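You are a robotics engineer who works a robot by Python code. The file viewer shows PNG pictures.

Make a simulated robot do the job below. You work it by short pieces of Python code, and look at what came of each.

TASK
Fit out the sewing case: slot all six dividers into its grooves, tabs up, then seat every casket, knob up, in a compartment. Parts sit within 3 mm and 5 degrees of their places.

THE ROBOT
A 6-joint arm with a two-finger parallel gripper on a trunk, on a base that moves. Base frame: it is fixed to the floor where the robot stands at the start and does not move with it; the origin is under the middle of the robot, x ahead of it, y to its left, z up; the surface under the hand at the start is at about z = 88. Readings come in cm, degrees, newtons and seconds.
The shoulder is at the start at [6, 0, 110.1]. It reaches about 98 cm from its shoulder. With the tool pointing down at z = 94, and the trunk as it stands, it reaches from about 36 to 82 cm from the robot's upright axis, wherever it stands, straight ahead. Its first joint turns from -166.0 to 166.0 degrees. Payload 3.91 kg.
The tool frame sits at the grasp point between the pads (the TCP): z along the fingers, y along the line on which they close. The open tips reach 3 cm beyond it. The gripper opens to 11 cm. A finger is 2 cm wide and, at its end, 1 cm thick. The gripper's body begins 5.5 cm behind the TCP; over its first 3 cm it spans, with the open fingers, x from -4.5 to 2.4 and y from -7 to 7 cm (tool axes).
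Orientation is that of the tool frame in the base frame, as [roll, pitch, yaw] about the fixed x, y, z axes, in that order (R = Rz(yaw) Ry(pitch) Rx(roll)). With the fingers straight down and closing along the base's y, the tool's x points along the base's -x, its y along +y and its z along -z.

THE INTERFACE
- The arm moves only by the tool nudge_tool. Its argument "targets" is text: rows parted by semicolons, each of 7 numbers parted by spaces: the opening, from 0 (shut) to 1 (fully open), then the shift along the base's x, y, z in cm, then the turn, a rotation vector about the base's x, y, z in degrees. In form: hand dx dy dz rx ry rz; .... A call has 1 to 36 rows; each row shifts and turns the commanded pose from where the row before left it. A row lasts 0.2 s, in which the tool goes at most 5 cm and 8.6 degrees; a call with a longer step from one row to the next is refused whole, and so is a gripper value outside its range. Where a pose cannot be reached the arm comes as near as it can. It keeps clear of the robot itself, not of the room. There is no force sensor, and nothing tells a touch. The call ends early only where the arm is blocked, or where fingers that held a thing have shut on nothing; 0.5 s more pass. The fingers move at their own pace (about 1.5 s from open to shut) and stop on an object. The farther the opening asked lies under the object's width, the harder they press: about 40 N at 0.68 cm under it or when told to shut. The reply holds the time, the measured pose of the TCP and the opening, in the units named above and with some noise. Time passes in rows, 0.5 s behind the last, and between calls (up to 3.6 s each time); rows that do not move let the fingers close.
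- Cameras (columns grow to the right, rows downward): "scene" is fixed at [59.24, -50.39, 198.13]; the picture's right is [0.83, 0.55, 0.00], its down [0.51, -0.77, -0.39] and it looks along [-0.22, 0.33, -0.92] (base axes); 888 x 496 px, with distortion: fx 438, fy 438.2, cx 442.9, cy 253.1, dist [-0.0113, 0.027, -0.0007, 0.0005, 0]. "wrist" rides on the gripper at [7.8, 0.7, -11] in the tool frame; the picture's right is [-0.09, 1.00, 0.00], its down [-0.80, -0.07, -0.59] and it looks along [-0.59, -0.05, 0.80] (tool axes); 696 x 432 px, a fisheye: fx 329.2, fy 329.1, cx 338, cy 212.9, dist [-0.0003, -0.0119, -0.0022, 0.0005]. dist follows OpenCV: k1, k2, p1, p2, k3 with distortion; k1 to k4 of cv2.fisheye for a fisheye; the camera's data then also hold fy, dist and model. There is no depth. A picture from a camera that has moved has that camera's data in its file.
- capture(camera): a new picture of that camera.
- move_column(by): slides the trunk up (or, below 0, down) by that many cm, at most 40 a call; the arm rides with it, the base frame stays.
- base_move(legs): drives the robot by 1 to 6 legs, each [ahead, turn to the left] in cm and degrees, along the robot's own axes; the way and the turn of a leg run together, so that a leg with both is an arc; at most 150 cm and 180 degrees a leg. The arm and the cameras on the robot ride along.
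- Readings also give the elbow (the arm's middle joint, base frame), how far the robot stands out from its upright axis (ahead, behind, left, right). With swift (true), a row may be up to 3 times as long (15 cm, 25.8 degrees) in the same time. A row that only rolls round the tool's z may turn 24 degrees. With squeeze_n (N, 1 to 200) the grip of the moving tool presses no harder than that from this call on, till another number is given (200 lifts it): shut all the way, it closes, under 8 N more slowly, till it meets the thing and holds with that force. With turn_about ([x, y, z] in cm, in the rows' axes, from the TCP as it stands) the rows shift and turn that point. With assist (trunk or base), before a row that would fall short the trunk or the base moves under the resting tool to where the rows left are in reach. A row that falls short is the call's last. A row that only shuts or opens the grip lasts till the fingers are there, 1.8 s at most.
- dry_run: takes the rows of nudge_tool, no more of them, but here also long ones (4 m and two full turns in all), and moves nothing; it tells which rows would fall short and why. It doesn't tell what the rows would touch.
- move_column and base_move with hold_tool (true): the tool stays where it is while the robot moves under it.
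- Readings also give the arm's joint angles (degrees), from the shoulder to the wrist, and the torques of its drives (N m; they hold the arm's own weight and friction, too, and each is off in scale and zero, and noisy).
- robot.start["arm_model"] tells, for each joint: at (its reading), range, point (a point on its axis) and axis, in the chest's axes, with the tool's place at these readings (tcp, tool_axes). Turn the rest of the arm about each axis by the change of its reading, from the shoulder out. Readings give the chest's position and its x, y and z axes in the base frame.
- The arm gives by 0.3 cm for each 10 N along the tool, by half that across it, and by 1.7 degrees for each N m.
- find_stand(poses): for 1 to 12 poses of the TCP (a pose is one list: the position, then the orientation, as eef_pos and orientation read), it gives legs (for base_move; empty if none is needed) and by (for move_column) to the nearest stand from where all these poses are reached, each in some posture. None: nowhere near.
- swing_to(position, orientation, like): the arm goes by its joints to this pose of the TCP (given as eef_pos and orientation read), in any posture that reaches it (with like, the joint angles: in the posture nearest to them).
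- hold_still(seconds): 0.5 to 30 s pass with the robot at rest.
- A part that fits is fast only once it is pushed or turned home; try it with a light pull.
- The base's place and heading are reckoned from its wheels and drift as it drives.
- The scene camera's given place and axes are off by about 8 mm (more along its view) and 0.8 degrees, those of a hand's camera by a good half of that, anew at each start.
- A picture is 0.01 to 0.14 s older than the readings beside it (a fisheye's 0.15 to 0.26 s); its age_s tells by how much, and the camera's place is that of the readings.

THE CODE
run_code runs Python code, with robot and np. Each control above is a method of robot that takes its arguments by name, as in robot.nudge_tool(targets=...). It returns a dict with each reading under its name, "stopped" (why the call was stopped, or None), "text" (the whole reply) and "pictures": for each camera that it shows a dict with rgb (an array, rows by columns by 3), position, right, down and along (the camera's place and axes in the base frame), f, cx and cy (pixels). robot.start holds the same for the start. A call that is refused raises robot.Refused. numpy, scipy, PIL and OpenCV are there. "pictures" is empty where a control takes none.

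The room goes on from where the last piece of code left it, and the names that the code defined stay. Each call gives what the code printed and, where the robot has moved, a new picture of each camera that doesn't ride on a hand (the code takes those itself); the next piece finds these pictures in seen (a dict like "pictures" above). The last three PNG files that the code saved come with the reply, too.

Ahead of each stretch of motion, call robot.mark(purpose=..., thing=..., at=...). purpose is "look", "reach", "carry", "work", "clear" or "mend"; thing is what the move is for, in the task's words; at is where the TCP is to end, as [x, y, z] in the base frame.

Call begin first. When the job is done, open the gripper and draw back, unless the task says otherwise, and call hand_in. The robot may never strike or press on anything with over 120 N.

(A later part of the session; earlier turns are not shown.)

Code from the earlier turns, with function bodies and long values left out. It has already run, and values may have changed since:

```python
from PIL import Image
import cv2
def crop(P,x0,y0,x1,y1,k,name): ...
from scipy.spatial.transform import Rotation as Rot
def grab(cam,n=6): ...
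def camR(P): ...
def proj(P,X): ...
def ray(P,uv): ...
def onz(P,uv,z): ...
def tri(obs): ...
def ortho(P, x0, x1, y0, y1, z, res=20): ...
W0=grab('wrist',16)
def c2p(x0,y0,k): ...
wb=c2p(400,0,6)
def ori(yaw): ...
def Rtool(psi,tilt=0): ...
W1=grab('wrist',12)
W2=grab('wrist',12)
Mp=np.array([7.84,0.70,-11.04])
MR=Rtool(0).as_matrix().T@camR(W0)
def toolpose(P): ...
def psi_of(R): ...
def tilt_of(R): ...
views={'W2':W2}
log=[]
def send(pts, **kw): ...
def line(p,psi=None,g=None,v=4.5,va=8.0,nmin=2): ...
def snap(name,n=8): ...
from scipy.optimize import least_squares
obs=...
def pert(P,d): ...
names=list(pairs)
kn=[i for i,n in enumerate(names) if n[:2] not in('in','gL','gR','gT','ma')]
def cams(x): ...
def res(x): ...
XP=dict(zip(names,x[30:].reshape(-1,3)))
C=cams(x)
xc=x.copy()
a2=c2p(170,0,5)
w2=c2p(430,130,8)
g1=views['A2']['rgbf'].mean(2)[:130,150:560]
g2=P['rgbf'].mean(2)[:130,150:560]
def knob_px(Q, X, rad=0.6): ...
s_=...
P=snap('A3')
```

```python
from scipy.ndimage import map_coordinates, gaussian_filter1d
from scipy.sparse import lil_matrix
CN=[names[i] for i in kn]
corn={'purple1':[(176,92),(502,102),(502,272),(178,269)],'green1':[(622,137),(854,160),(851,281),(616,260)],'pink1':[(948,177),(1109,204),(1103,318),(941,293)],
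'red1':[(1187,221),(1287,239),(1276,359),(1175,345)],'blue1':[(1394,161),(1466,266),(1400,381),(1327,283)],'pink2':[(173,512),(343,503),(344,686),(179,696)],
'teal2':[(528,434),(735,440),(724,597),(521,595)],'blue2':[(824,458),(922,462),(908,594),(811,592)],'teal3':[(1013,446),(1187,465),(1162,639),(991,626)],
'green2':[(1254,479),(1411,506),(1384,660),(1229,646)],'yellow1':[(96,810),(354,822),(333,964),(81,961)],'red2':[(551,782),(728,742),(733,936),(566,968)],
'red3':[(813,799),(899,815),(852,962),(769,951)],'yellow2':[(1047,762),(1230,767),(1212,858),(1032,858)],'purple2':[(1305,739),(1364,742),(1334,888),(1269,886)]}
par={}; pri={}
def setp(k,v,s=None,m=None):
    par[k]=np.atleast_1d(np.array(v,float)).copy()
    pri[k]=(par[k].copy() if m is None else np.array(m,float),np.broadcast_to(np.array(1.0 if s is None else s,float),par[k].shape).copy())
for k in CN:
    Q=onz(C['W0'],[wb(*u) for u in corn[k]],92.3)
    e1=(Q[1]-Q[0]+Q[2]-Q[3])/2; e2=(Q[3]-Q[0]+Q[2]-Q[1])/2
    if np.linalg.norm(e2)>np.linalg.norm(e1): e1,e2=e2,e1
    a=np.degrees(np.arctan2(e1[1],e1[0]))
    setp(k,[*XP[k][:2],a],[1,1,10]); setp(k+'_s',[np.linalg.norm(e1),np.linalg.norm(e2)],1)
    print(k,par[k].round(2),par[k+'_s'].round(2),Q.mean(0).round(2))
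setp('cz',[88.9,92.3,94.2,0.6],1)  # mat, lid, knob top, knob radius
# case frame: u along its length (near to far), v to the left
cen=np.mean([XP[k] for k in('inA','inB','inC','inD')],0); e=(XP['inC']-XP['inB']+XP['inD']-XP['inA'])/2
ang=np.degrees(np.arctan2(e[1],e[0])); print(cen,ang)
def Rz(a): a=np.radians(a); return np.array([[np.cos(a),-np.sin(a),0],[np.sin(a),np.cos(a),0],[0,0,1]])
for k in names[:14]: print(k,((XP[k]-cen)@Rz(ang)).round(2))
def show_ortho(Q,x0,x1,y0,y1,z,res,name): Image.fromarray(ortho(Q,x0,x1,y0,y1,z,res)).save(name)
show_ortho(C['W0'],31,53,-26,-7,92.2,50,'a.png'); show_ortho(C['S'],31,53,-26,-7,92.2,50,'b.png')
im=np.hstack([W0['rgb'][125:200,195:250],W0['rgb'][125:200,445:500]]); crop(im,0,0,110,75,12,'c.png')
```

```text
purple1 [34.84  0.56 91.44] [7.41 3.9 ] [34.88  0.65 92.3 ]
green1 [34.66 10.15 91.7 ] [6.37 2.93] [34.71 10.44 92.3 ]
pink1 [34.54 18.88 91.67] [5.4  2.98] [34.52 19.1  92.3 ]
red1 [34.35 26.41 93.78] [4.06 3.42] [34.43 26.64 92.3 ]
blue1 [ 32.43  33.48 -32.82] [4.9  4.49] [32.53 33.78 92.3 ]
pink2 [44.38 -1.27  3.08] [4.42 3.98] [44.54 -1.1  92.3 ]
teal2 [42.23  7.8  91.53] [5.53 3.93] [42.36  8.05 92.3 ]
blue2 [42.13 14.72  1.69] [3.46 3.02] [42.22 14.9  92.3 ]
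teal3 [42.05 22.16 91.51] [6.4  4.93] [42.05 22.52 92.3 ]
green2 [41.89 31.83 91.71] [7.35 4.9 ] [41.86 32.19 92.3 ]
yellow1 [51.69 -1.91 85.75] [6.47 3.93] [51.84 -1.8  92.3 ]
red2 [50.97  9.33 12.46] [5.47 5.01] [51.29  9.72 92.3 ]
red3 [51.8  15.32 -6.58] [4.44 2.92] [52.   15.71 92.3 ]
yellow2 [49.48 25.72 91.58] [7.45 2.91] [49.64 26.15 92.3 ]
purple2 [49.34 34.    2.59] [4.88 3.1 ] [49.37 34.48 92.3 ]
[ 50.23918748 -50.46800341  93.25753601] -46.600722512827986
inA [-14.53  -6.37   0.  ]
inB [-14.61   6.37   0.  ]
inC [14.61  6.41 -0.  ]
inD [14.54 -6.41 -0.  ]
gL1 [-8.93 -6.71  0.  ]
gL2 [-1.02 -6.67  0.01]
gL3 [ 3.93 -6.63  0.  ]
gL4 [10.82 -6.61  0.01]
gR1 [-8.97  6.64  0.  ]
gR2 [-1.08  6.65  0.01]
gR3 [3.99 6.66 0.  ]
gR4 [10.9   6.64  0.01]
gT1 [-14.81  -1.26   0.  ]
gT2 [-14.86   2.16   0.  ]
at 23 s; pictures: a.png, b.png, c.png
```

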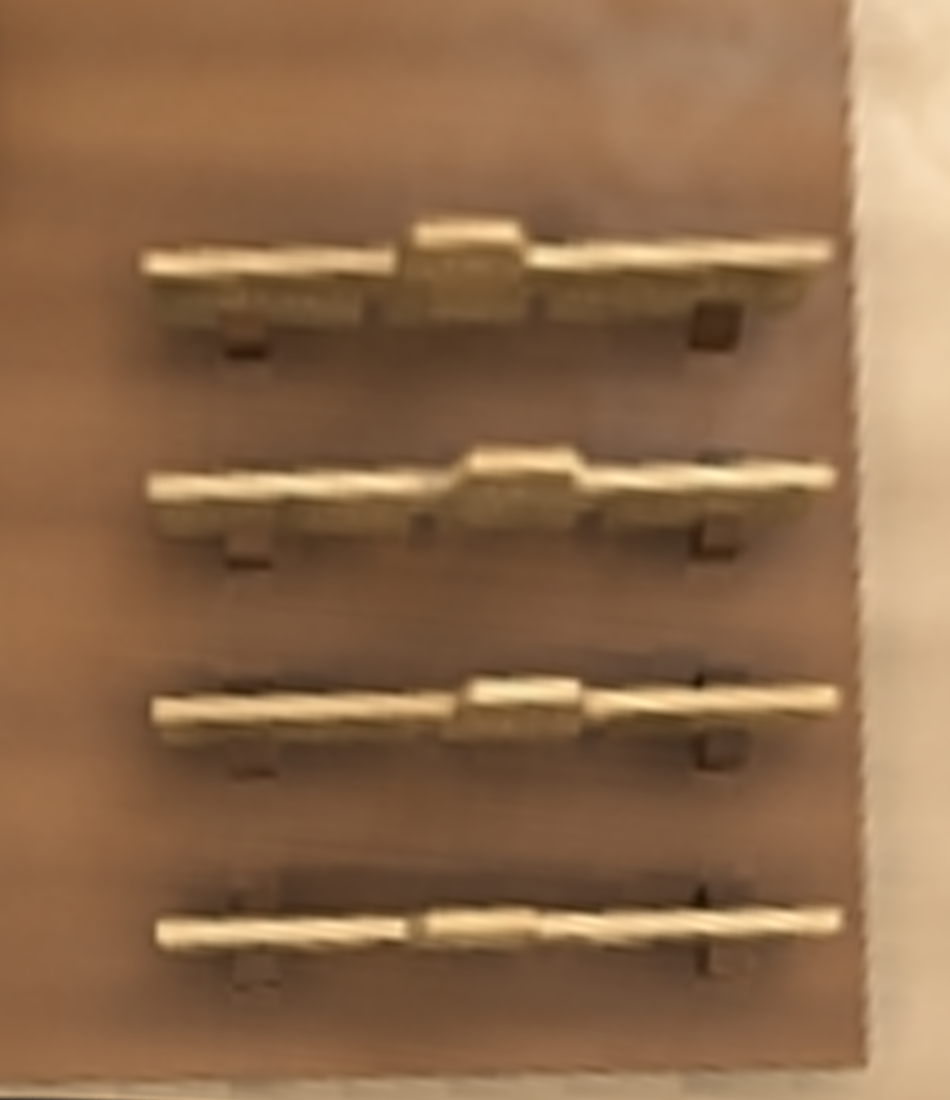

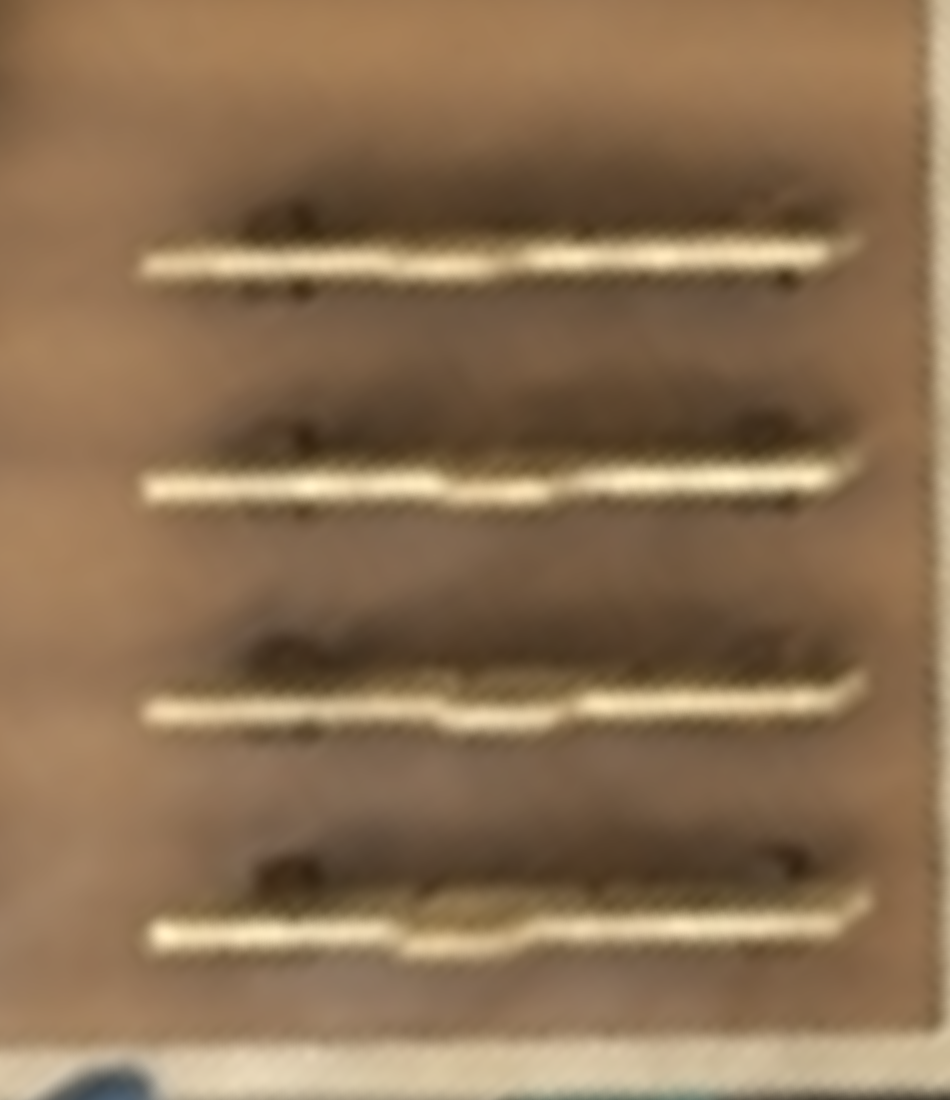

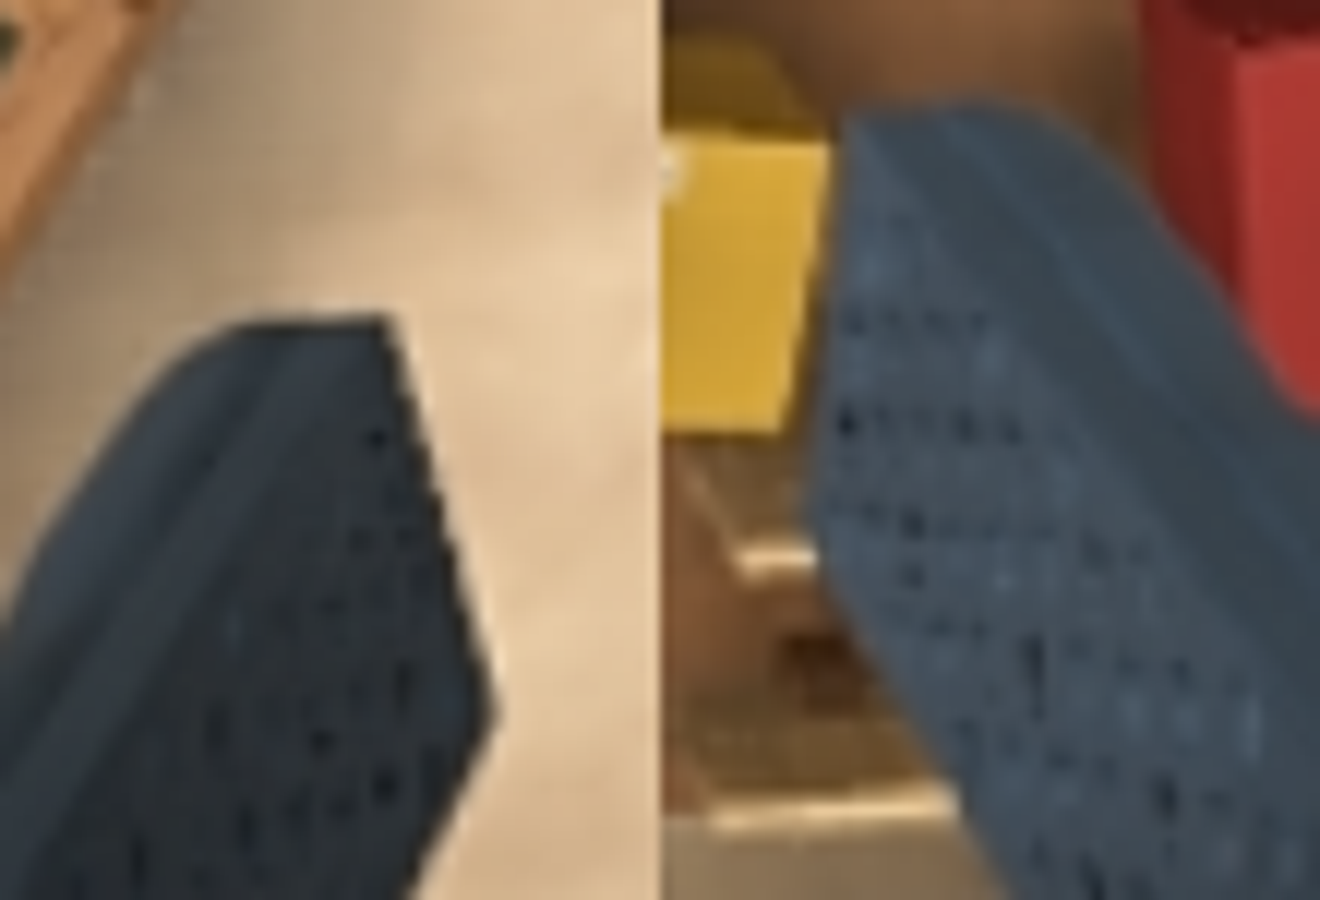

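```python
import time
setp('cz',[88.9,92.65,94.2,0.6],1)
setp('case',[cen[0],cen[1],ang],[2,2,5]); setp('case_s',[14.57,6.39,1.35,93.26,89.4,0.6,0.55],1)  # half L, half W, wall, rim z, floor z, groove width, groove depth
setp('gu',[-8.95,-1.05,3.96,10.86],.5); setp('gv',[-1.26,2.16],.5)
setp('dv',[0.42,92.25,1.4,2.2,0.62],.5)   # thickness, top z on the mat, tab height, tab length, slot width
setp('dl',[15.05,1.45],.5); setp('ds',[6.87,0.45],.5) # half length, tab centre
setp('L1',[55.62,16.0,91.2],[1,1,5]); setp('L2',[59.55,16.05,-88.8],[1,1,5])
for i,(x_,a_) in enumerate([(34.45,91.2),(38.9,-88.8),(43.35,-88.8),(47.85,91.2)]): setp(f'D{i+1}',[x_,-16.97+0.075*i,a_],[1,1,5])
setp('mount',np.zeros(6),[.4]*3+[.5]*3); par['mount']=xc[:6].copy()
setp('tip',[0.95,3.0],[.1,.1])
def rect(x0,x1,y0,y1,z): 
    c=[(x0,y0,z),(x1,y0,z),(x1,y1,z),(x0,y1,z)]; return [(c[i],c[(i+1)%4]) for i in range(4)]
_a=np.linspace(0,2*np.pi,13); _circ=np.c_[np.cos(_a),np.sin(_a)]/np.cos(np.pi/12)
def shape(n,p):
    # local z=0: lid of a casket, top edge of a divider, rim of the case
    if n in CN:
        a,b=p[n+'_s']/2; z0,z1,z2,kr=p['cz']; hk=z2-z1
        E=rect(-a,a,-b,b,0)+[((*(kr*_circ[i]),hk),(*(kr*_circ[i+1]),hk)) for i in range(12)]
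        E+=rect(-a,a,-b,b,z0-z1)+[((sx*a,sy*b,0),(sx*a,sy*b,z0-z1)) for sx in(-1,1) for sy in(-1,1)]
        B=[((-a,-b,z0-z1),(a,b,0)),((-kr*.9,-kr*.9,0),(kr*.9,kr*.9,hk))]
    elif n=='case':
        L,Wd,t,zr,zf,gw,gd=p['case_s']; E=rect(-L-t,L+t,-Wd-t,Wd+t,0); H=zr-zf
        us=np.r_[-L,np.c_[p['gu']-gw/2,p['gu']+gw/2].ravel(),L].reshape(-1,2); vs=np.r_[-Wd,np.c_[p['gv']-gw/2,p['gv']+gw/2].ravel(),Wd].reshape(-1,2)
        for s in(-1,1):
            E+=[((a,s*Wd,0),(b,s*Wd,0)) for a,b in us]+[((s*L,a,0),(s*L,b,0)) for a,b in vs]
            E+=[((a,s*Wd,0),(a,s*(Wd+gd),0)) for a in us.ravel()[1:-1]]+[((s*L,a,0),(s*(L+gd),a,0)) for a in vs.ravel()[1:-1]]
            E+=[((a-gw/2,s*(Wd+gd),0),(a+gw/2,s*(Wd+gd),0)) for a in p['gu']]+[((s*(L+gd),a-gw/2,0),(s*(L+gd),a+gw/2,0)) for a in p['gv']]
            E+=[((a,s*Wd,-H),(b,s*Wd,-H)) for a,b in us]+[((s*L,a,-H),(s*L,b,-H)) for a,b in vs]
        B=[((-L-t,Wd,-H),(L+t,Wd+t,0)),((-L-t,-Wd-t,-H),(L+t,-Wd,0)),((L,-Wd,-H),(L+t,Wd,0)),((-L-t,-Wd,-H),(-L,Wd,0))]
    else:
        th,zt,ht,lt,sw=p['dv']; t=th/2; H=zt-p['cz'][0]; L,c=p['dl' if n[0]=='L' else 'ds']
        cuts=[-L,L,c-lt/2,c+lt/2]+(list(p['gu']-sw/2)+list(p['gu']+sw/2) if n[0]=='L' else [])
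        E=rect(c-lt/2,c+lt/2,-t,t,ht)
        for a,b in np.sort(cuts).reshape(-1,2): E+=rect(a,b,-t,t,0)
        B=[((-L,-t,-H),(L,t,0)),((c-lt/2,-t,0),(c+lt/2,t,ht))]
    return np.array(E,float),np.array(B,float)
def skeys(n): return [n+'_s','cz'] if n in CN else ['case_s','gu','gv'] if n=='case' else ['dv','dl','gu'] if n[0]=='L' else ['dv','ds']
def vtool(v,p):
    P=views[v]; d=p['v_'+v]; return P['tp']+d[:3],Rot.from_rotvec(np.radians(d[3:])).as_matrix()@P['tR']
def vcam(v,p=None):
    p=par if p is None else p; P=views[v]
    if P['model']!='fisheye': return pert(P,p['v_S'])
    tp,tR=vtool(v,p); return cam_at(P,tp,tR,p)
def cam_at(P,tp,tR,p=None):
    p=par if p is None else p
    m=p['mount']; R=tR@MR; Q=dict(P); Q['position']=tp+tR@Mp+R@m[:3]
    Q['right'],Q['down'],Q['along']=(R@Rot.from_rotvec(np.radians(m[3:])).as_matrix()).T; return Q
R0=Rtool(0).as_matrix()
def opose(n,key,v,p):
    q=p[key]
    if len(q)==3: return Rz(q[2]),np.array([q[0],q[1],p['cz'][1] if n in CN else p['case_s'][3] if n=='case' else p['dv'][1]])
    R=Rot.from_rotvec(np.radians([q[4],q[5],0])).as_matrix()@Rz(q[3]); t=q[:3]
    if '@h' in key:
        tp,tR=vtool(v,p); F=tR@R0.T; return F@R,tp+F@t
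    if '@c' in key:
        Rc,tc=opose('case',views[v]['state']['case'],v,p); return Rc@R,tc+Rc@t
    return R,t
def vkey(v): return 'v_'+v if views[v]['model']=='fisheye' else 'v_S'
state={n:n for n in CN+['case','L1','L2','D1','D2','D3','D4']}
def reg(v,s=(.06,.12),init=None):
    P=views[v]; P['state']=dict(state)
    if P['model']=='fisheye':
        P['tp'],P['tR']=toolpose(P); setp('v_'+v,np.zeros(6),[s[0]]*3+[s[1]]*3)
    if init is not None: par['v_'+v]=np.array(init,float)
def hits(o,X,R,t,B,pad=0):
    o=(o-t)@R; D=(X-t)@R-o; D[np.abs(D)<1e-9]=1e-9; Ln=np.linalg.norm(D,axis=1); out=np.zeros(len(X),bool)
    for lo,hi in B:
        a=(lo-pad-o)/D; b=(hi+pad-o)/D; t0=np.minimum(a,b).max(1); t1=np.maximum(a,b).min(1)
        out|=(t0<t1)&(t1>0)&((1-t0)*Ln>0.06)
    return out
def visible(v,X,Q):
    P=views[v]; vis=np.ones(len(X),bool)
    for n,key in P['state'].items():
        R,t=opose(n,key,v,par); vis&=~hits(Q['position'],X,R,t,SH[n][1],-0.004)
    uv=proj(Q,X); Hh,Ww=P['rgb'].shape[:2]
    vis&=(uv[:,0]>4)&(uv[:,0]<Ww-5)&(uv[:,1]>3)&(uv[:,1]<Hh-4)
    if P['model']=='fisheye':
        tp,tR=vtool(v,par); w_=(P['reading']['width'] if P.get('reading') else 11)/2
        B=np.array([((-1.15,w_-.05,0),(1.15,w_+1.1,3.1)),((-1.15,-w_-1.1,0),(1.15,-w_+.05,3.1)),((-1.25,w_-.05,-6),(1.25,w_+1.5,.7)),((-1.25,-w_-1.5,-6),(1.25,-w_+.05,.7))])
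        vis&=~hits(Q['position'],X,tR,tp,B); vis&=uv[:,1]<245-(uv[:,0]-130)*0.055
        vis&=np.hypot(uv[:,0]-338,uv[:,1]-213)<345
    elif 'mask' in P: vis&=P['mask'](X)
    return vis,uv
meas={}
def measure(v,rng=2.0,only=None,step=3.5):
    global SH
    P=views[v]; Q=vcam(v); SH={n:shape(n,par) for n in P['state']}; out={}; A=[]
    for n,key in P['state'].items():
        if only and n not in only: continue
        R,t=opose(n,key,v,par); E=SH[n][0]@R.T+t; u=proj(Q,E); Lp=np.linalg.norm(u[:,1]-u[:,0],axis=1); ei=[];ts=[]
        for i,l in enumerate(Lp):
            kb=n in CN and 4<=i<16
            if l<(1.0 if kb else 3.0): continue
            m=1 if kb else int(min(max(1,(l-2)//step),40)); mg=min(1.5/l,.4); ei+=[i]*m; ts+=list(mg+(1-2*mg)*(np.arange(m)+.5)/m)
        if ei:
            ei=np.array(ei); ts=np.array(ts)[:,None]; A.append((n,ei,ts,E[ei,0]*(1-ts)+E[ei,1]*ts,E[ei,1]-E[ei,0]))
    VIS,UV=visible(v,np.vstack([a[3] for a in A]),Q); k0=0; ss=np.arange(-rng-1.5,rng+1.51,.25)
    for n,ei,ts,X,D in A:
        vis=VIS[k0:k0+len(X)]; uv=UV[k0:k0+len(X)][vis]; k0+=len(X)
        if vis.sum()<3: continue
        ei,ts,X,D=ei[vis],ts[vis],X[vis],D[vis]
        tg=proj(Q,X+D*1e-3)-uv; tg/=np.linalg.norm(tg,axis=1)[:,None]; nr=np.c_[-tg[:,1],tg[:,0]]; pr=0
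        for o_ in(-1,0,1):
            g=(uv[:,None]+nr[:,None]*ss[None,:,None]+o_*.8*tg[:,None]).astype(np.float32)
            pr=pr+cv2.remap(P['rgbf'],g[...,0],g[...,1],cv2.INTER_CUBIC)/3
        G=np.linalg.norm(gaussian_filter1d(pr,2,axis=1,order=1),axis=2)*4
        lm=np.zeros_like(G,bool); lm[:,1:-1]=(G[:,1:-1]>G[:,:-2])&(G[:,1:-1]>=G[:,2:])
        sc_=G*lm*np.exp(-.5*(ss/rng*1.2)**2)*(np.abs(ss)<=rng); j=sc_.argmax(1).clip(1,len(ss)-2); i=np.arange(len(j))
        a,b,c=G[i,j-1],G[i,j],G[i,j+1]; off=ss[j]+.25*.5*(a-c)/np.minimum(a-2*b+c,-1e-6); ok=(sc_.max(1)>0)&(b>5)
        if ok.sum()>=3: out[n]=(ei[ok],ts[ok],(uv+nr*off[:,None])[ok],nr[ok],np.clip(b[ok]/30,.15,1))
    meas[v]=out
fc=lambda x0:c2p(x0,125,12)
tipobs=[(fc(195)(391,316),1,-5.5),(fc(195)(498,716),-1,-5.5),(fc(445)(843-660,120),1,5.5),(fc(445)(806-660,520),-1,5.5),(c2p(240,0,5)(357,713),1,-1.38),(c2p(240,0,5)(672,689),1,1.38)]
def tipres(p):
    Q=cam_at(W0,np.zeros(3),np.eye(3),p)
    return np.concatenate([proj(Q,np.array([s*p['tip'][0],y,p['tip'][1]]))-uv for uv,s,y in tipobs])/.7
def blockX(v,n,p):
    ei,ts=meas[v][n][:2]; R,t=opose(n,views[v]['state'][n],v,p); E=shape(n,p)[0]
    return (E[ei,0]*(1-ts)+E[ei,1]*ts)@R.T+t
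def solve(vs,free,it=2,c=.5):
    idx={}; k=0
    for f in free: idx[f]=np.arange(k,k+len(par[f])); k+=len(par[f])
    eps=1e-4
    def bump(f,i):
        p=dict(par); p[f]=par[f].copy(); p[f][i]+=eps; return p
    for _ in range(it):
        H=np.zeros((k,k)); g=np.zeros(k); stats={}
        for f in free:
            m,s=pri[f]; H[idx[f],idx[f]]+=1/s**2; g[idx[f]]+=(par[f]-m)/s**2
        if 'mount' in idx:
            r0=tipres(par); fs=[f for f in('mount','tip') if f in idx]; I=np.concatenate([idx[f] for f in fs])
            J=np.array([(tipres(bump(f,i))-r0)/eps for f in fs for i in range(len(par[f]))]).T; H[np.ix_(I,I)]+=J.T@J; g[I]+=J.T@r0
        for v in vs:
            Q=vcam(v); ck=[f for f in([vkey(v),'mount'] if views[v]['model']=='fisheye' else ['v_S']) if f in idx]
            Qb={(f,i):vcam(v,bump(f,i)) for f in ck for i in range(6)}; allr=[]
            for n,(ei,ts,uv,nr,wt) in meas[v].items():
                key=views[v]['state'][n]; X=blockX(v,n,par); rf=lambda Q_,X_:((proj(Q_,X_)-uv)*nr).sum(1)
                r0=rf(Q,X); allr+=list(r0); ok_=[f for f in [key]+skeys(n)+([views[v]['state']['case']] if '@c' in key else []) if f in idx]
                J=[(rf(Qb[f,i],X)-r0)/eps*(0 if '@h' in key and f!='mount' else 1) for f in ck for i in range(6)]+[(rf(Q,blockX(v,n,bump(f,i)))-r0)/eps for f in ok_ for i in range(len(par[f]))]
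                if not J: continue
                J=np.array(J).T; I=np.concatenate([idx[f] for f in ck+ok_]); w_=wt/(1+(r0/c)**2)**(1.5)/.5**2
                H[np.ix_(I,I)]+=J.T@(J*w_[:,None]); g[I]+=J.T@(w_*r0)
            stats[v]=(len(allr),round(float(np.median(np.abs(allr))),2) if allr else 0)
        d=-np.linalg.solve(H,g)
        for f in free: par[f]=par[f]+d[idx[f]]
    sd=np.sqrt(np.diag(np.linalg.inv(H))); return stats,{f:sd[idx[f]] for f in free}
def overlay(v,x0,y0,x1,y1,k,name=None,extra=()):
    global SH
    P=views[v]; Q=vcam(v); SH={n:shape(n,par) for n in P['state']}
    im=cv2.resize(P['rgb'][y0:y1,x0:x1],None,fx=k,fy=k,interpolation=cv2.INTER_CUBIC); XX=[]
    for n,key in P['state'].items():
        R,t=opose(n,key,v,par)
        for a,b in SH[n][0]@R.T+t:
            m=max(2,int(np.linalg.norm(b-a)/.2)); XX.append(a+(b-a)*np.linspace(0,1,m)[:,None])
    vis,uv=visible(v,np.vstack(XX),Q)
    for u in (uv[vis]-[x0,y0]+.5)*k-.5: cv2.circle(im,(int(round(u[0])),int(round(u[1]))),1,(0,255,255),-1)
    for X in extra:
        for u in (proj(Q,X).reshape(-1,2)-[x0,y0]+.5)*k-.5: cv2.circle(im,(int(round(u[0])),int(round(u[1]))),1,(255,0,255),-1)
    if name: Image.fromarray(im).save(name)
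    return im
def from_campert(v,d):
    P=views[v]; Q=pert(P,d); m=par['mount']; R=camR(Q)@Rot.from_rotvec(np.radians(m[3:])).as_matrix().T; tR=R@MR.T; tp=Q['position']-R@m[:3]-tR@Mp
    return np.r_[tp-P['tp'],np.degrees(Rot.from_matrix(tR@P['tR'].T).as_rotvec())]
for v in('W0','W2'): reg(v,(.8,.8))
for v in('A1','A2','A3','S'): reg(v)
setp('v_S',np.zeros(6),1.2); par['v_S']=xc[6:12].copy()
par['v_W0']=from_campert('W0',xc[:6]+xc[12:18]); par['v_W2']=from_campert('W2',xc[:6]+s_.x)
VS=['S','W0','W2','A1','A2','A3']; t0=time.time()
for rng in(5,3):
    for v in VS: measure(v,rng if v[0]=='A' else 2)
    print(solve(VS,list(par),2,1.5)[0],time.time()-t0)
for rng in(3,2,1.5):
    for v in VS: measure(v,rng if v[0]=='A' else 1.2)
    s1,sd=solve(VS,list(par),2,.5); print(s1,time.time()-t0)
for f in par: print(f,par[f].round(2),sd[f].round(2))
overlay('A3',200,0,660,250,3,'a.png'); overlay('A2',170,0,620,250,3,'b.png'); overlay('W0',70,0,400,250,4,'c.png');
```

```text
{'S': (887, 0.18), 'W0': (1340, 0.16), 'W2': (1316, 0.16), 'A1': (1017, 0.2), 'A2': (924, 0.28), 'A3': (869, 0.82)} 0.7131350040435791
{'S': (929, 0.18), 'W0': (1305, 0.13), 'W2': (1287, 0.14), 'A1': (959, 0.17), 'A2': (909, 0.18), 'A3': (841, 0.26)} 1.3175690174102783
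{'S': (898, 0.16), 'W0': (1299, 0.11), 'W2': (1281, 0.12), 'A1': (954, 0.15), 'A2': (905, 0.16), 'A3': (847, 0.22)} 1.9206509590148926
{'S': (881, 0.14), 'W0': (1291, 0.12), 'W2': (1277, 0.12), 'A1': (949, 0.13), 'A2': (898, 0.15), 'A3': (831, 0.2)} 2.5531246662139893
{'S': (875, 0.14), 'W0': (1291, 0.11), 'W2': (1276, 0.12), 'A1': (931, 0.12), 'A2': (875, 0.14), 'A3': (826, 0.19)} 3.16524600982666
purple1 [35.16  0.68 91.28] [0.06 0.06 0.24]
purple1_s [7.38 3.84] [0.03 0.02]
green1 [34.93 10.39 91.38] [0.06 0.06 0.22]
green1_s [6.4  2.87] [0.03 0.01]
pink1 [34.72 19.09 91.39] [0.06 0.07 0.24]
pink1_s [5.4  2.89] [0.02 0.02]
red1 [34.55 26.56 91.16] [0.07 0.09 0.36]
red1_s [3.88 3.4 ] [0.03 0.02]
blue1 [ 32.59  33.78 -34.04] [0.09 0.11 0.4 ]
blue1_s [4.88 4.42] [0.04 0.03]
pink2 [44.74 -1.04  3.57] [0.05 0.05 0.32]
pink2_s [4.42 3.9 ] [0.02 0.02]
teal2 [42.55  8.06 91.48] [0.04 0.05 0.23]
teal2_s [5.38 3.87] [0.02 0.02]
blue2 [42.38 15.04  1.25] [0.04 0.05 0.29]
blue2_s [3.4  2.89] [0.02 0.01]
teal3 [42.22 22.48 91.27] [0.05 0.07 0.19]
teal3_s [6.38 4.87] [0.02 0.02]
green2 [42.01 32.16 91.23] [0.07 0.1  0.27]
green2_s [7.45 4.88] [0.04 0.03]
yellow1 [52.04 -1.67 86.26] [0.05 0.05 0.27]
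yellow1_s [6.4  3.88] [0.03 0.02]
red2 [51.37  9.78 11.42] [0.04 0.05 0.21]
red2_s [5.36 4.85] [0.02 0.02]
red3 [52.13 15.79 -7.67] [0.04 0.05 0.25]
red3_s [4.37 2.86] [0.02 0.01]
yellow2 [49.7  26.13 91.48] [0.06 0.08 0.28]
yellow2_s [7.41 2.9 ] [0.05 0.02]
purple2 [49.51 34.3   1.25] [0.07 0.11 0.94]
purple2_s [4.87 3.47] [0.05 0.06]
cz [88.85 92.18 93.81  0.62] [0.13 0.13 0.12 0.  ]
case [ 50.84 -50.53 -46.33] [0.16 0.18 0.15]
case_s [14.74  6.51  1.08 92.66 89.74  0.6   0.42] [0.05 0.02 0.01 0.14 0.15 1.   0.03]
gu [-9.26 -1.24  4.12 11.12] [0.2 0.2 0.2 0.2]
gv [-1.26  2.16] [0.5 0.5]
dv [ 0.41 91.62  1.29  2.11  0.69] [0.   0.13 0.02 0.04 0.03]
dl [15.18  1.42] [0.2 0.2]
ds [6.9  0.45] [0.04 0.04]
L1 [55.99 16.56 91.29] [0.05 0.21 0.15]
L2 [ 59.96  16.52 -88.71] [0.06 0.21 0.15]
D1 [ 34.84 -16.91  91.33] [0.09 0.09 0.17]
D2 [ 39.33 -16.84 -88.71] [0.08 0.09 0.17]
D3 [ 43.81 -16.69 -88.69] [0.08 0.1  0.17]
D4 [ 48.29 -16.59  91.32] [0.08 0.09 0.17]
mount [-0.23  0.58  0.77  0.01 -0.04 -0.35] [0.03 0.06 0.09 0.08 0.11 0.12]
tip [0.92 2.95] [0.02 0.09]
v_W0 [ 0.12  0.03 -0.1  -0.18 -0.11 -0.14] [0.09 0.08 0.07 0.09 0.1  0.07]
v_W2 [ 0.18  0.04 -0.28 -0.36 -0.2   0.02] [0.09 0.08 0.07 0.09 0.1  0.07]
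v_A1 [-0.07  0.02 -0.04 -0.15  0.12 -0.26] [0.05 0.05 0.04 0.08 0.08 0.07]
v_A2 [ 0.03 -0.01 -0.05  0.01 -0.03  0.2 ] [0.04 0.04 0.04 0.08 0.08 0.07]
v_A3 [ 0.01 -0.03  0.1   0.13  0.04  0.13] [0.04 0.04 0.04 0.08 0.08 0.07]
v_S [-0.08 -0.07 -0.11 -0.39  0.39 -1.03] [0.29 0.24 0.33 0.11 0.14 0.14]
at 23 s; pictures: a.png, b.png, c.png
```

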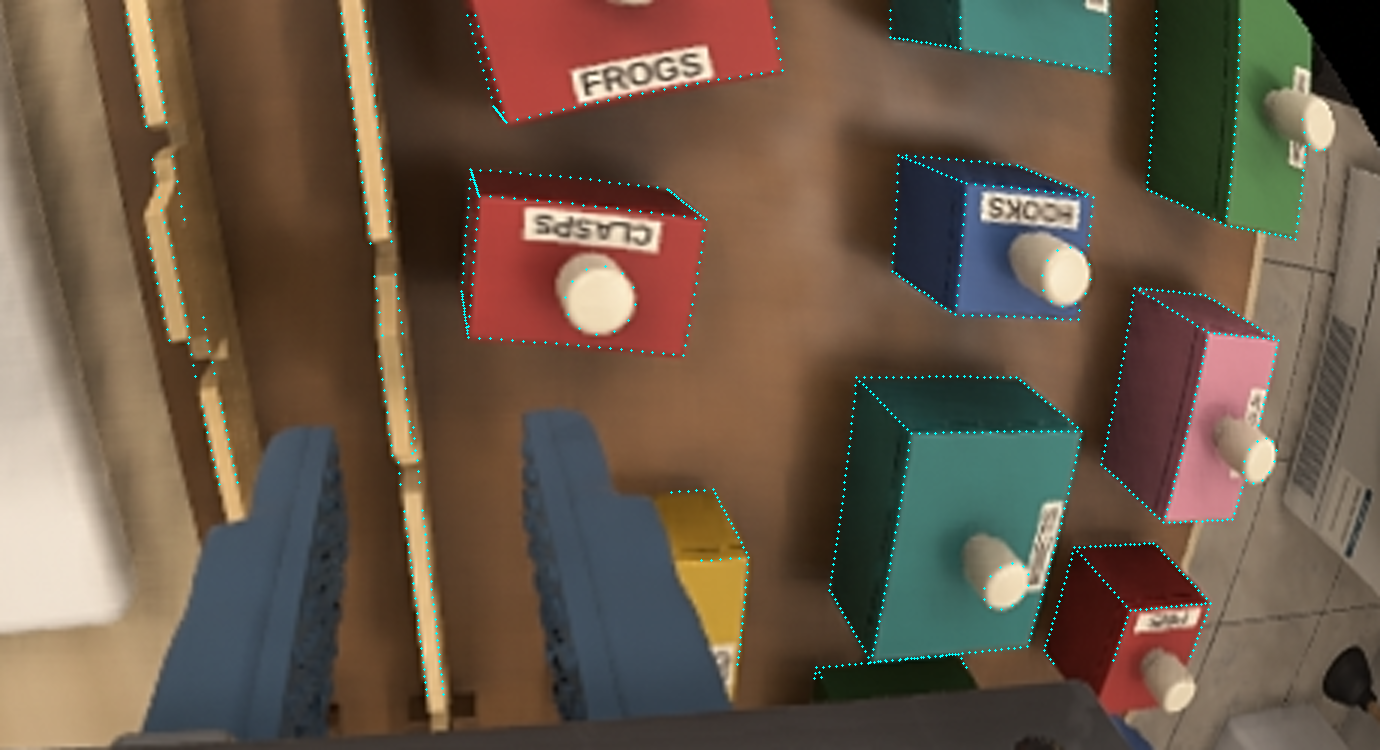

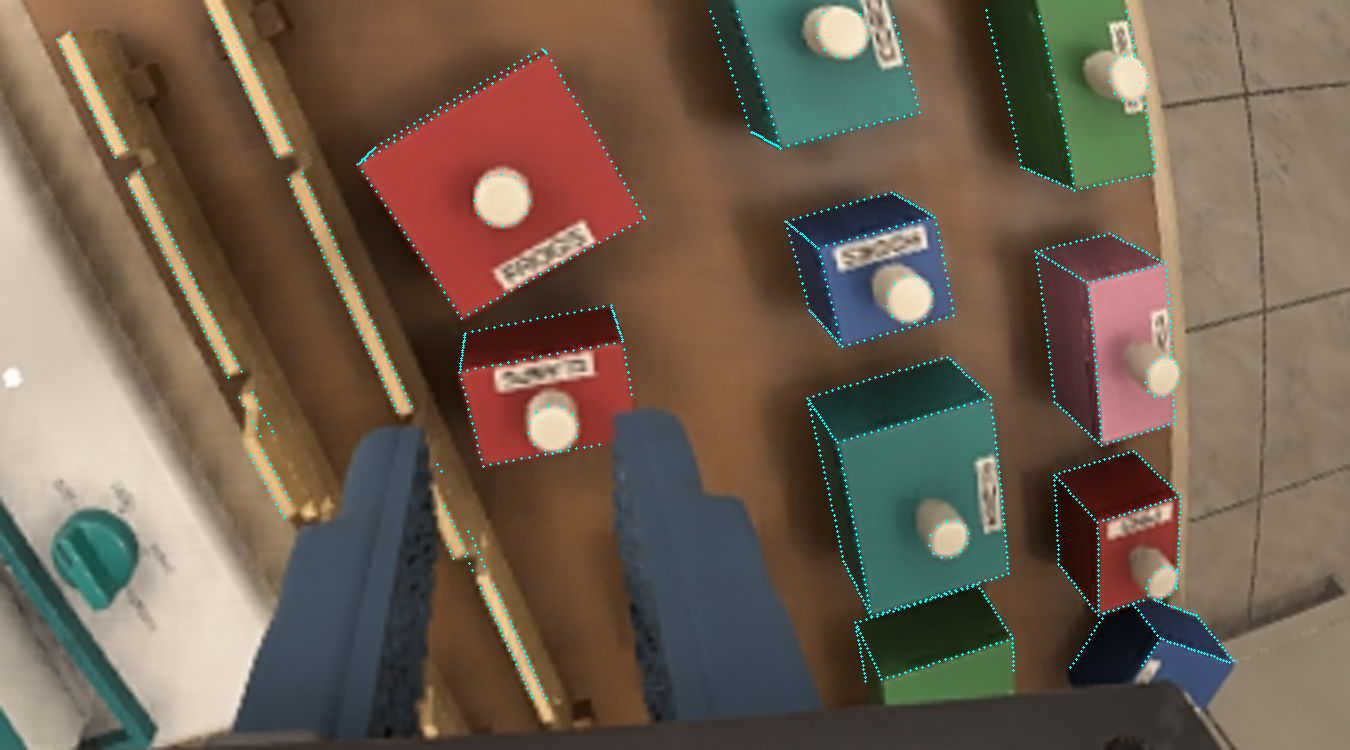

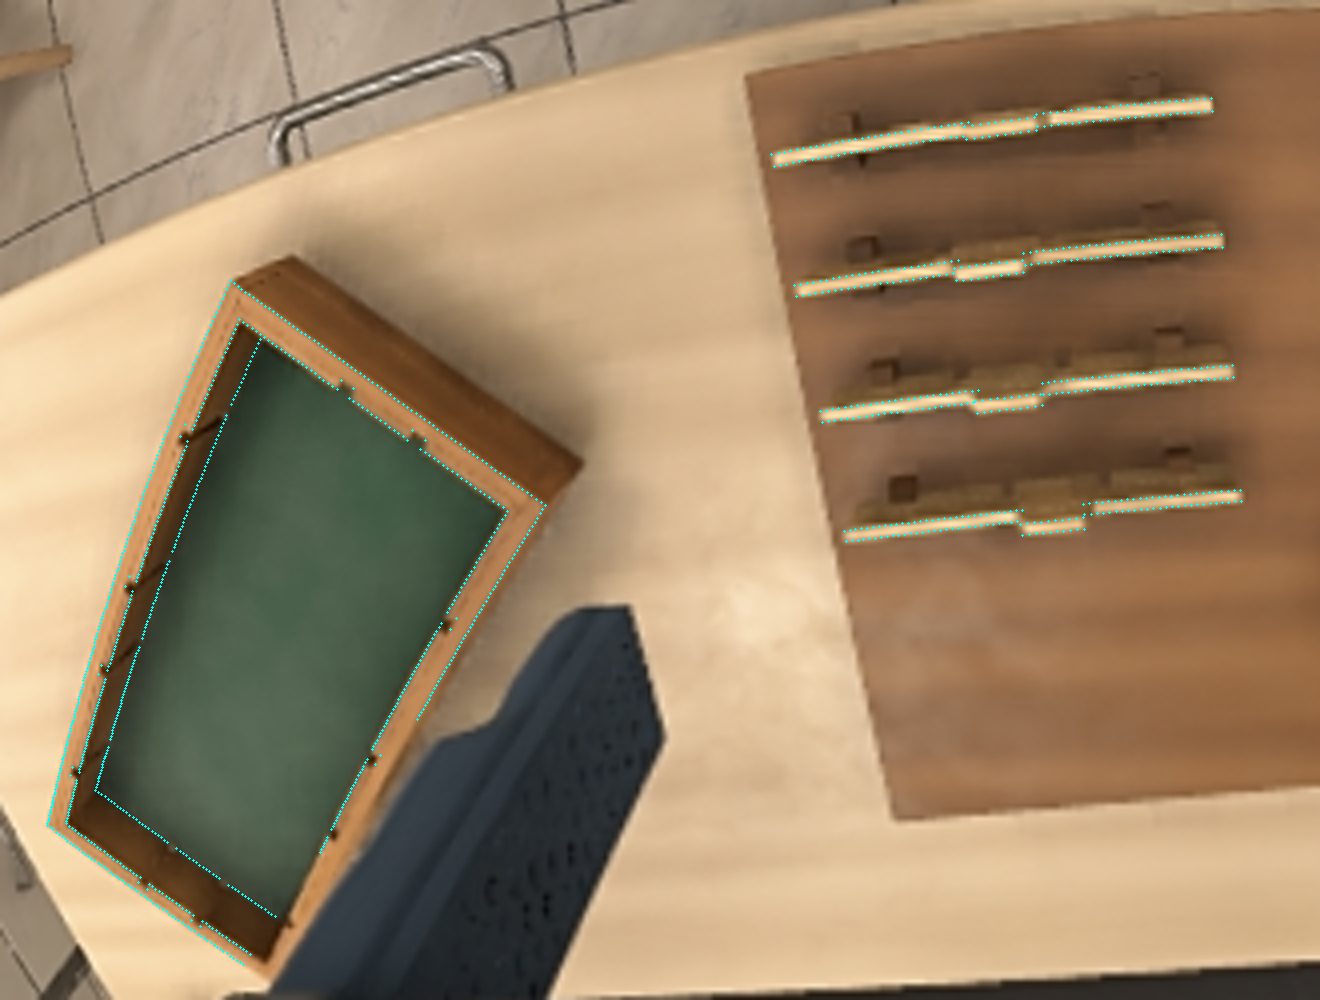

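```python
setp('gu',[-9,-1,4,11],.05); setp('gv',[-1.25,2.25],.05); par['dl'][1]=1.5; par['dv'][4]=.7; par['dv'][3]=2.2
par['L1'][1]=16.35; par['L2'][1]=16.45
for rng in(4,3,2,1.5):
    for v in VS: measure(v,rng if v[0]=='A' else 1.2)
    s1,sd=solve(VS,list(par),2,.5 if rng<3 else 1.5)
def pp(ks):
    for f in ks: print(f,par[f].round(2),sd[f].round(2) if f in sd else '')
pp(['cz','case','case_s','gu','gv','dv','dl','ds','L1','L2','mount','tip','v_A1','v_A2','v_A3']); print(tipres(par).round(1)*.7)
keep={k:v.copy() for k,v in par.items()}; _t=tipres; tipres=lambda p:_t(p)*0
s1,sd=solve(VS,list(par),4,.5); print('no tips'); pp(['cz','case','case_s','dv','L1','mount','v_A1','v_A2','v_A3'])
tipres=_t; par.update(keep)
overlay('A3',240,0,460,250,5,'a.png'); overlay('A2',170,0,400,250,5,'b.png');
for l in log: print(l[0],l[2]['eef_pos'],l[3].round(2),l[2]['joint angles'],l[2]['chest position'])
```

```text
cz [88.82 92.15 93.78  0.62] [0.12 0.12 0.12 0.  ]
case [ 50.85 -50.59 -46.33] [0.16 0.15 0.15]
case_s [14.76  6.52  1.08 92.63 89.7   0.6   0.42] [0.04 0.02 0.01 0.13 0.14 1.   0.03]
gu [-8.99 -1.    3.99 11.  ] [0.04 0.03 0.03 0.04]
gv [-1.25  2.25] [0.05 0.05]
dv [ 0.41 91.59  1.28  2.07  0.67] [0.   0.12 0.02 0.04 0.02]
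dl [15.06  1.74] [0.06 0.04]
ds [6.9  0.47] [0.03 0.03]
L1 [56.01 16.27 91.29] [0.05 0.06 0.15]
L2 [ 59.98  16.39 -88.7 ] [0.05 0.06 0.15]
mount [-0.23  0.58  0.76  0.01 -0.04 -0.36] [0.03 0.06 0.09 0.08 0.11 0.12]
tip [0.92 2.95] [0.02 0.09]
v_A1 [-0.07  0.01 -0.03 -0.15  0.12 -0.26] [0.05 0.04 0.04 0.08 0.08 0.07]
v_A2 [ 0.03 -0.01 -0.05  0.02 -0.03  0.2 ] [0.04 0.04 0.04 0.08 0.08 0.07]
v_A3 [ 0.02 -0.02  0.09  0.13  0.04  0.14] [0.04 0.04 0.04 0.08 0.08 0.07]
[ 0.14  0.14  0.14 -0.49  0.14 -0.21 -0.35  0.77  1.05 -0.07 -1.19  0.28]
no tips
cz [89.13 92.47 94.1   0.62] [0.26 0.25 0.25 0.  ]
case [ 50.24 -51.01 -46.81] [0.36 0.24 0.3 ]
case_s [14.79  6.53  1.09 92.94 90.01  0.6   0.42] [0.05 0.02 0.01 0.26 0.26 1.   0.03]
dv [ 0.41 91.9   1.28  2.06  0.67] [0.   0.26 0.02 0.04 0.02]
L1 [55.97 15.93 90.82] [0.11 0.15 0.3 ]
mount [-0.21  0.49  0.24  0.01 -0.33 -0.02] [0.11 0.19 0.22 0.08 0.19 0.25]
v_A1 [-0.01 -0.03 -0.03 -0.14  0.1  -0.29] [0.05 0.05 0.04 0.08 0.08 0.07]
v_A2 [ 0.02  0.03 -0.05  0.02 -0.02  0.18] [0.04 0.04 0.04 0.08 0.08 0.07]
v_A3 [-0.02  0.    0.08  0.12  0.05  0.11] [0.05 0.05 0.04 0.08 0.08 0.07]
[ 44.99952099   0.000402   113.99956566] [45.05, -0.1, 113.84] [ 45.06  -0.06 113.81] [-60.9, 11.4, 0.0, 106.9, -0.4, 62.0, -20.3] [-2.73, -11.52, 110.22]
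[ 51.49952099  12.500402   106.49956566] [51.79, 12.39, 106.21] [ 51.82  12.35 106.16] [-70.4, 30.7, 0.0, 90.3, -0.3, 59.2, -45.7] [-2.73, -11.52, 110.22]
[ 55.29952099  17.600402   100.19956566] [55.29, 17.5, 100.03] [55.25 17.53 99.84] [-73.0, 42.2, 0.0, 80.3, -0.4, 57.6, -58.0] [-2.72, -11.5, 110.22]
at 23 s; pictures: a.png, b.png
```

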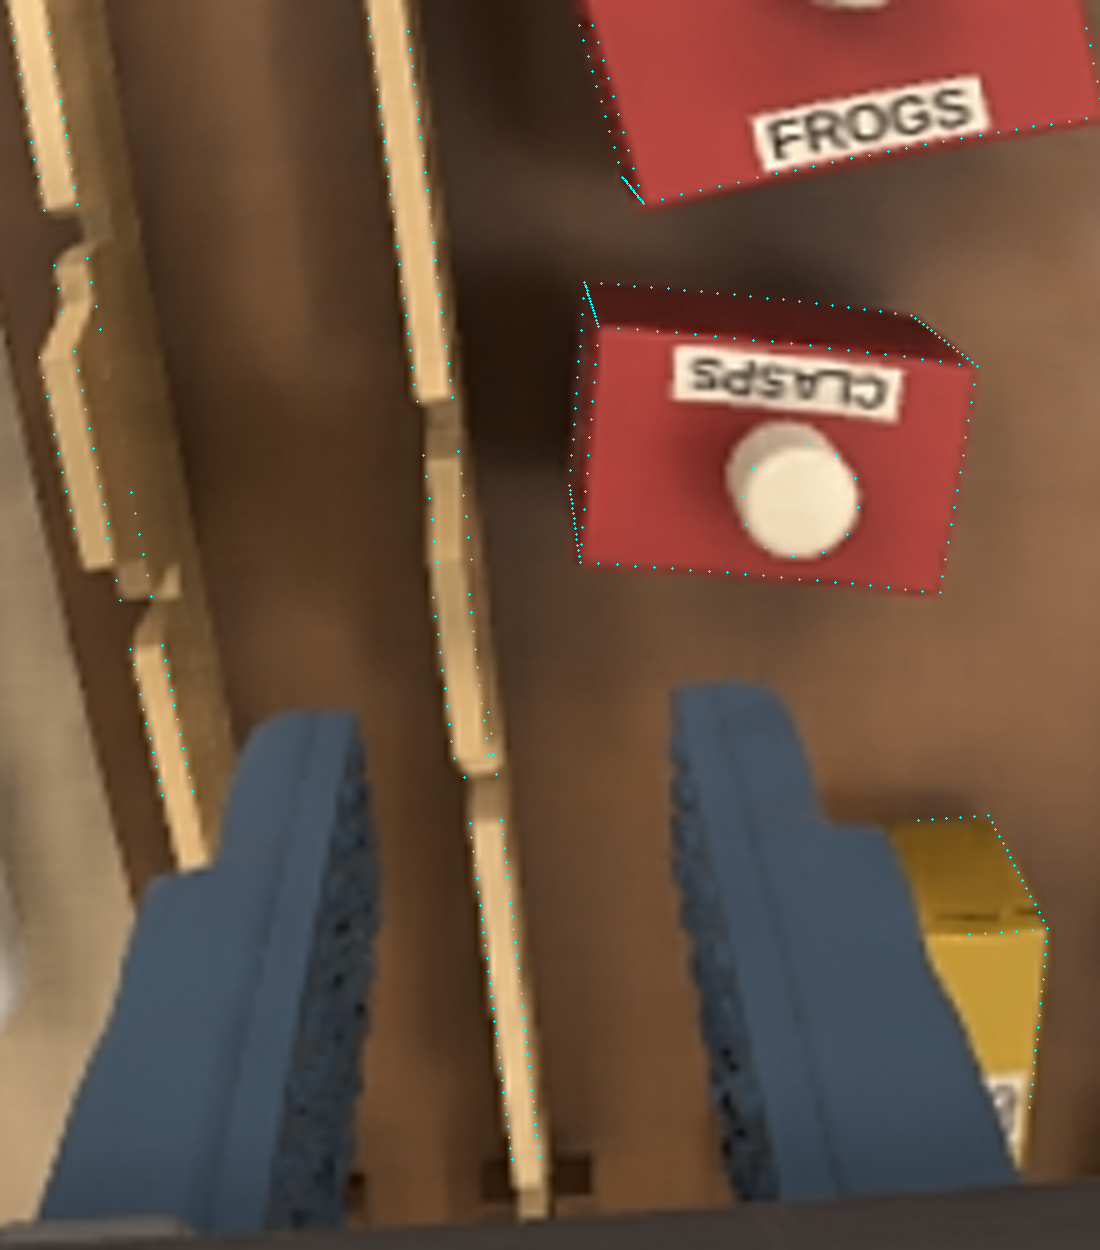

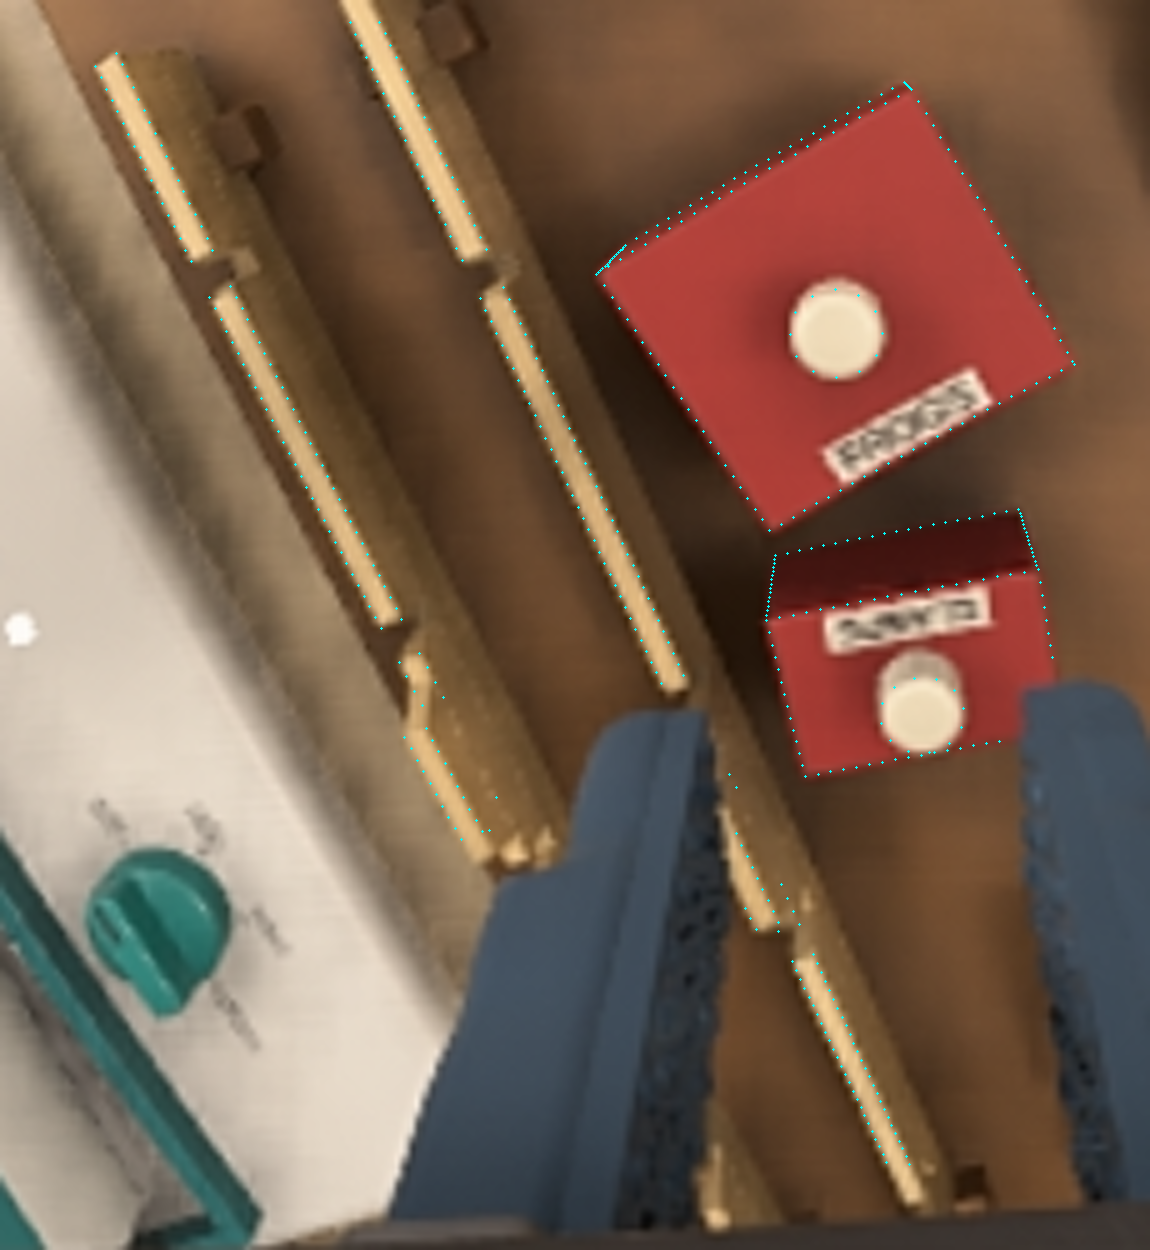

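```python
def track(v,objs=(),rngs=(5,3,1.5),quiet=False):
    global sd
    if 'state' not in views[v]: reg(v)
    for rng in rngs:
        measure(v,rng); s1,sd_=solve([v],['v_'+v]+list(objs),2,max(.5,rng/3))
    sd.update(sd_); tp,tR=vtool(v,par)
    if not quiet: print(v,s1[v],'seen tool',tp.round(2),round(psi_of(tR),2),tilt_of(tR).round(2),'minus cmd',(tp-views[v]['cmd'][0]).round(2),round(psi_of(tR)-views[v]['cmd'][1],2),'d',par['v_'+v].round(2))
    return tp,tR
g=1.4/11
r=send([(g,55.65,17.95,99.5,90.6),(g,55.93,18.2,98.3,91.2),(g,55.96,18.25,97,91.25),(g,55.96,18.25,95.8,91.25),(g,55.96,18.25,95.0,91.25),(g,55.96,18.25,94.65,91.25)])
P=snap('A4'); track('A4'); overlay('A4',200,0,660,250,3,'a.png');
```

```text
t=24.8 n=6 cmd [55.96 18.25 94.65] 91.25 | eef [55.98, 18.26, 94.65] [-179.9, -0.3, -88.8] | cam [56.05 18.34 94.5 ] 91.3 [ 0.07 -0.38] | w 1.37 stop None tq [-0.44, -26.19, -0.29, -6.32, 0.01, -0.1, 0.04]
A4 (807, 0.23) seen tool [56.02 18.22 94.46] 91.32 [ 0.04 -0.37] minus cmd [ 0.06 -0.03 -0.19] 0.07 d [-0.02 -0.12 -0.04  0.01  0.03  0.02]
at 25 s; pictures: scene, a.png
```

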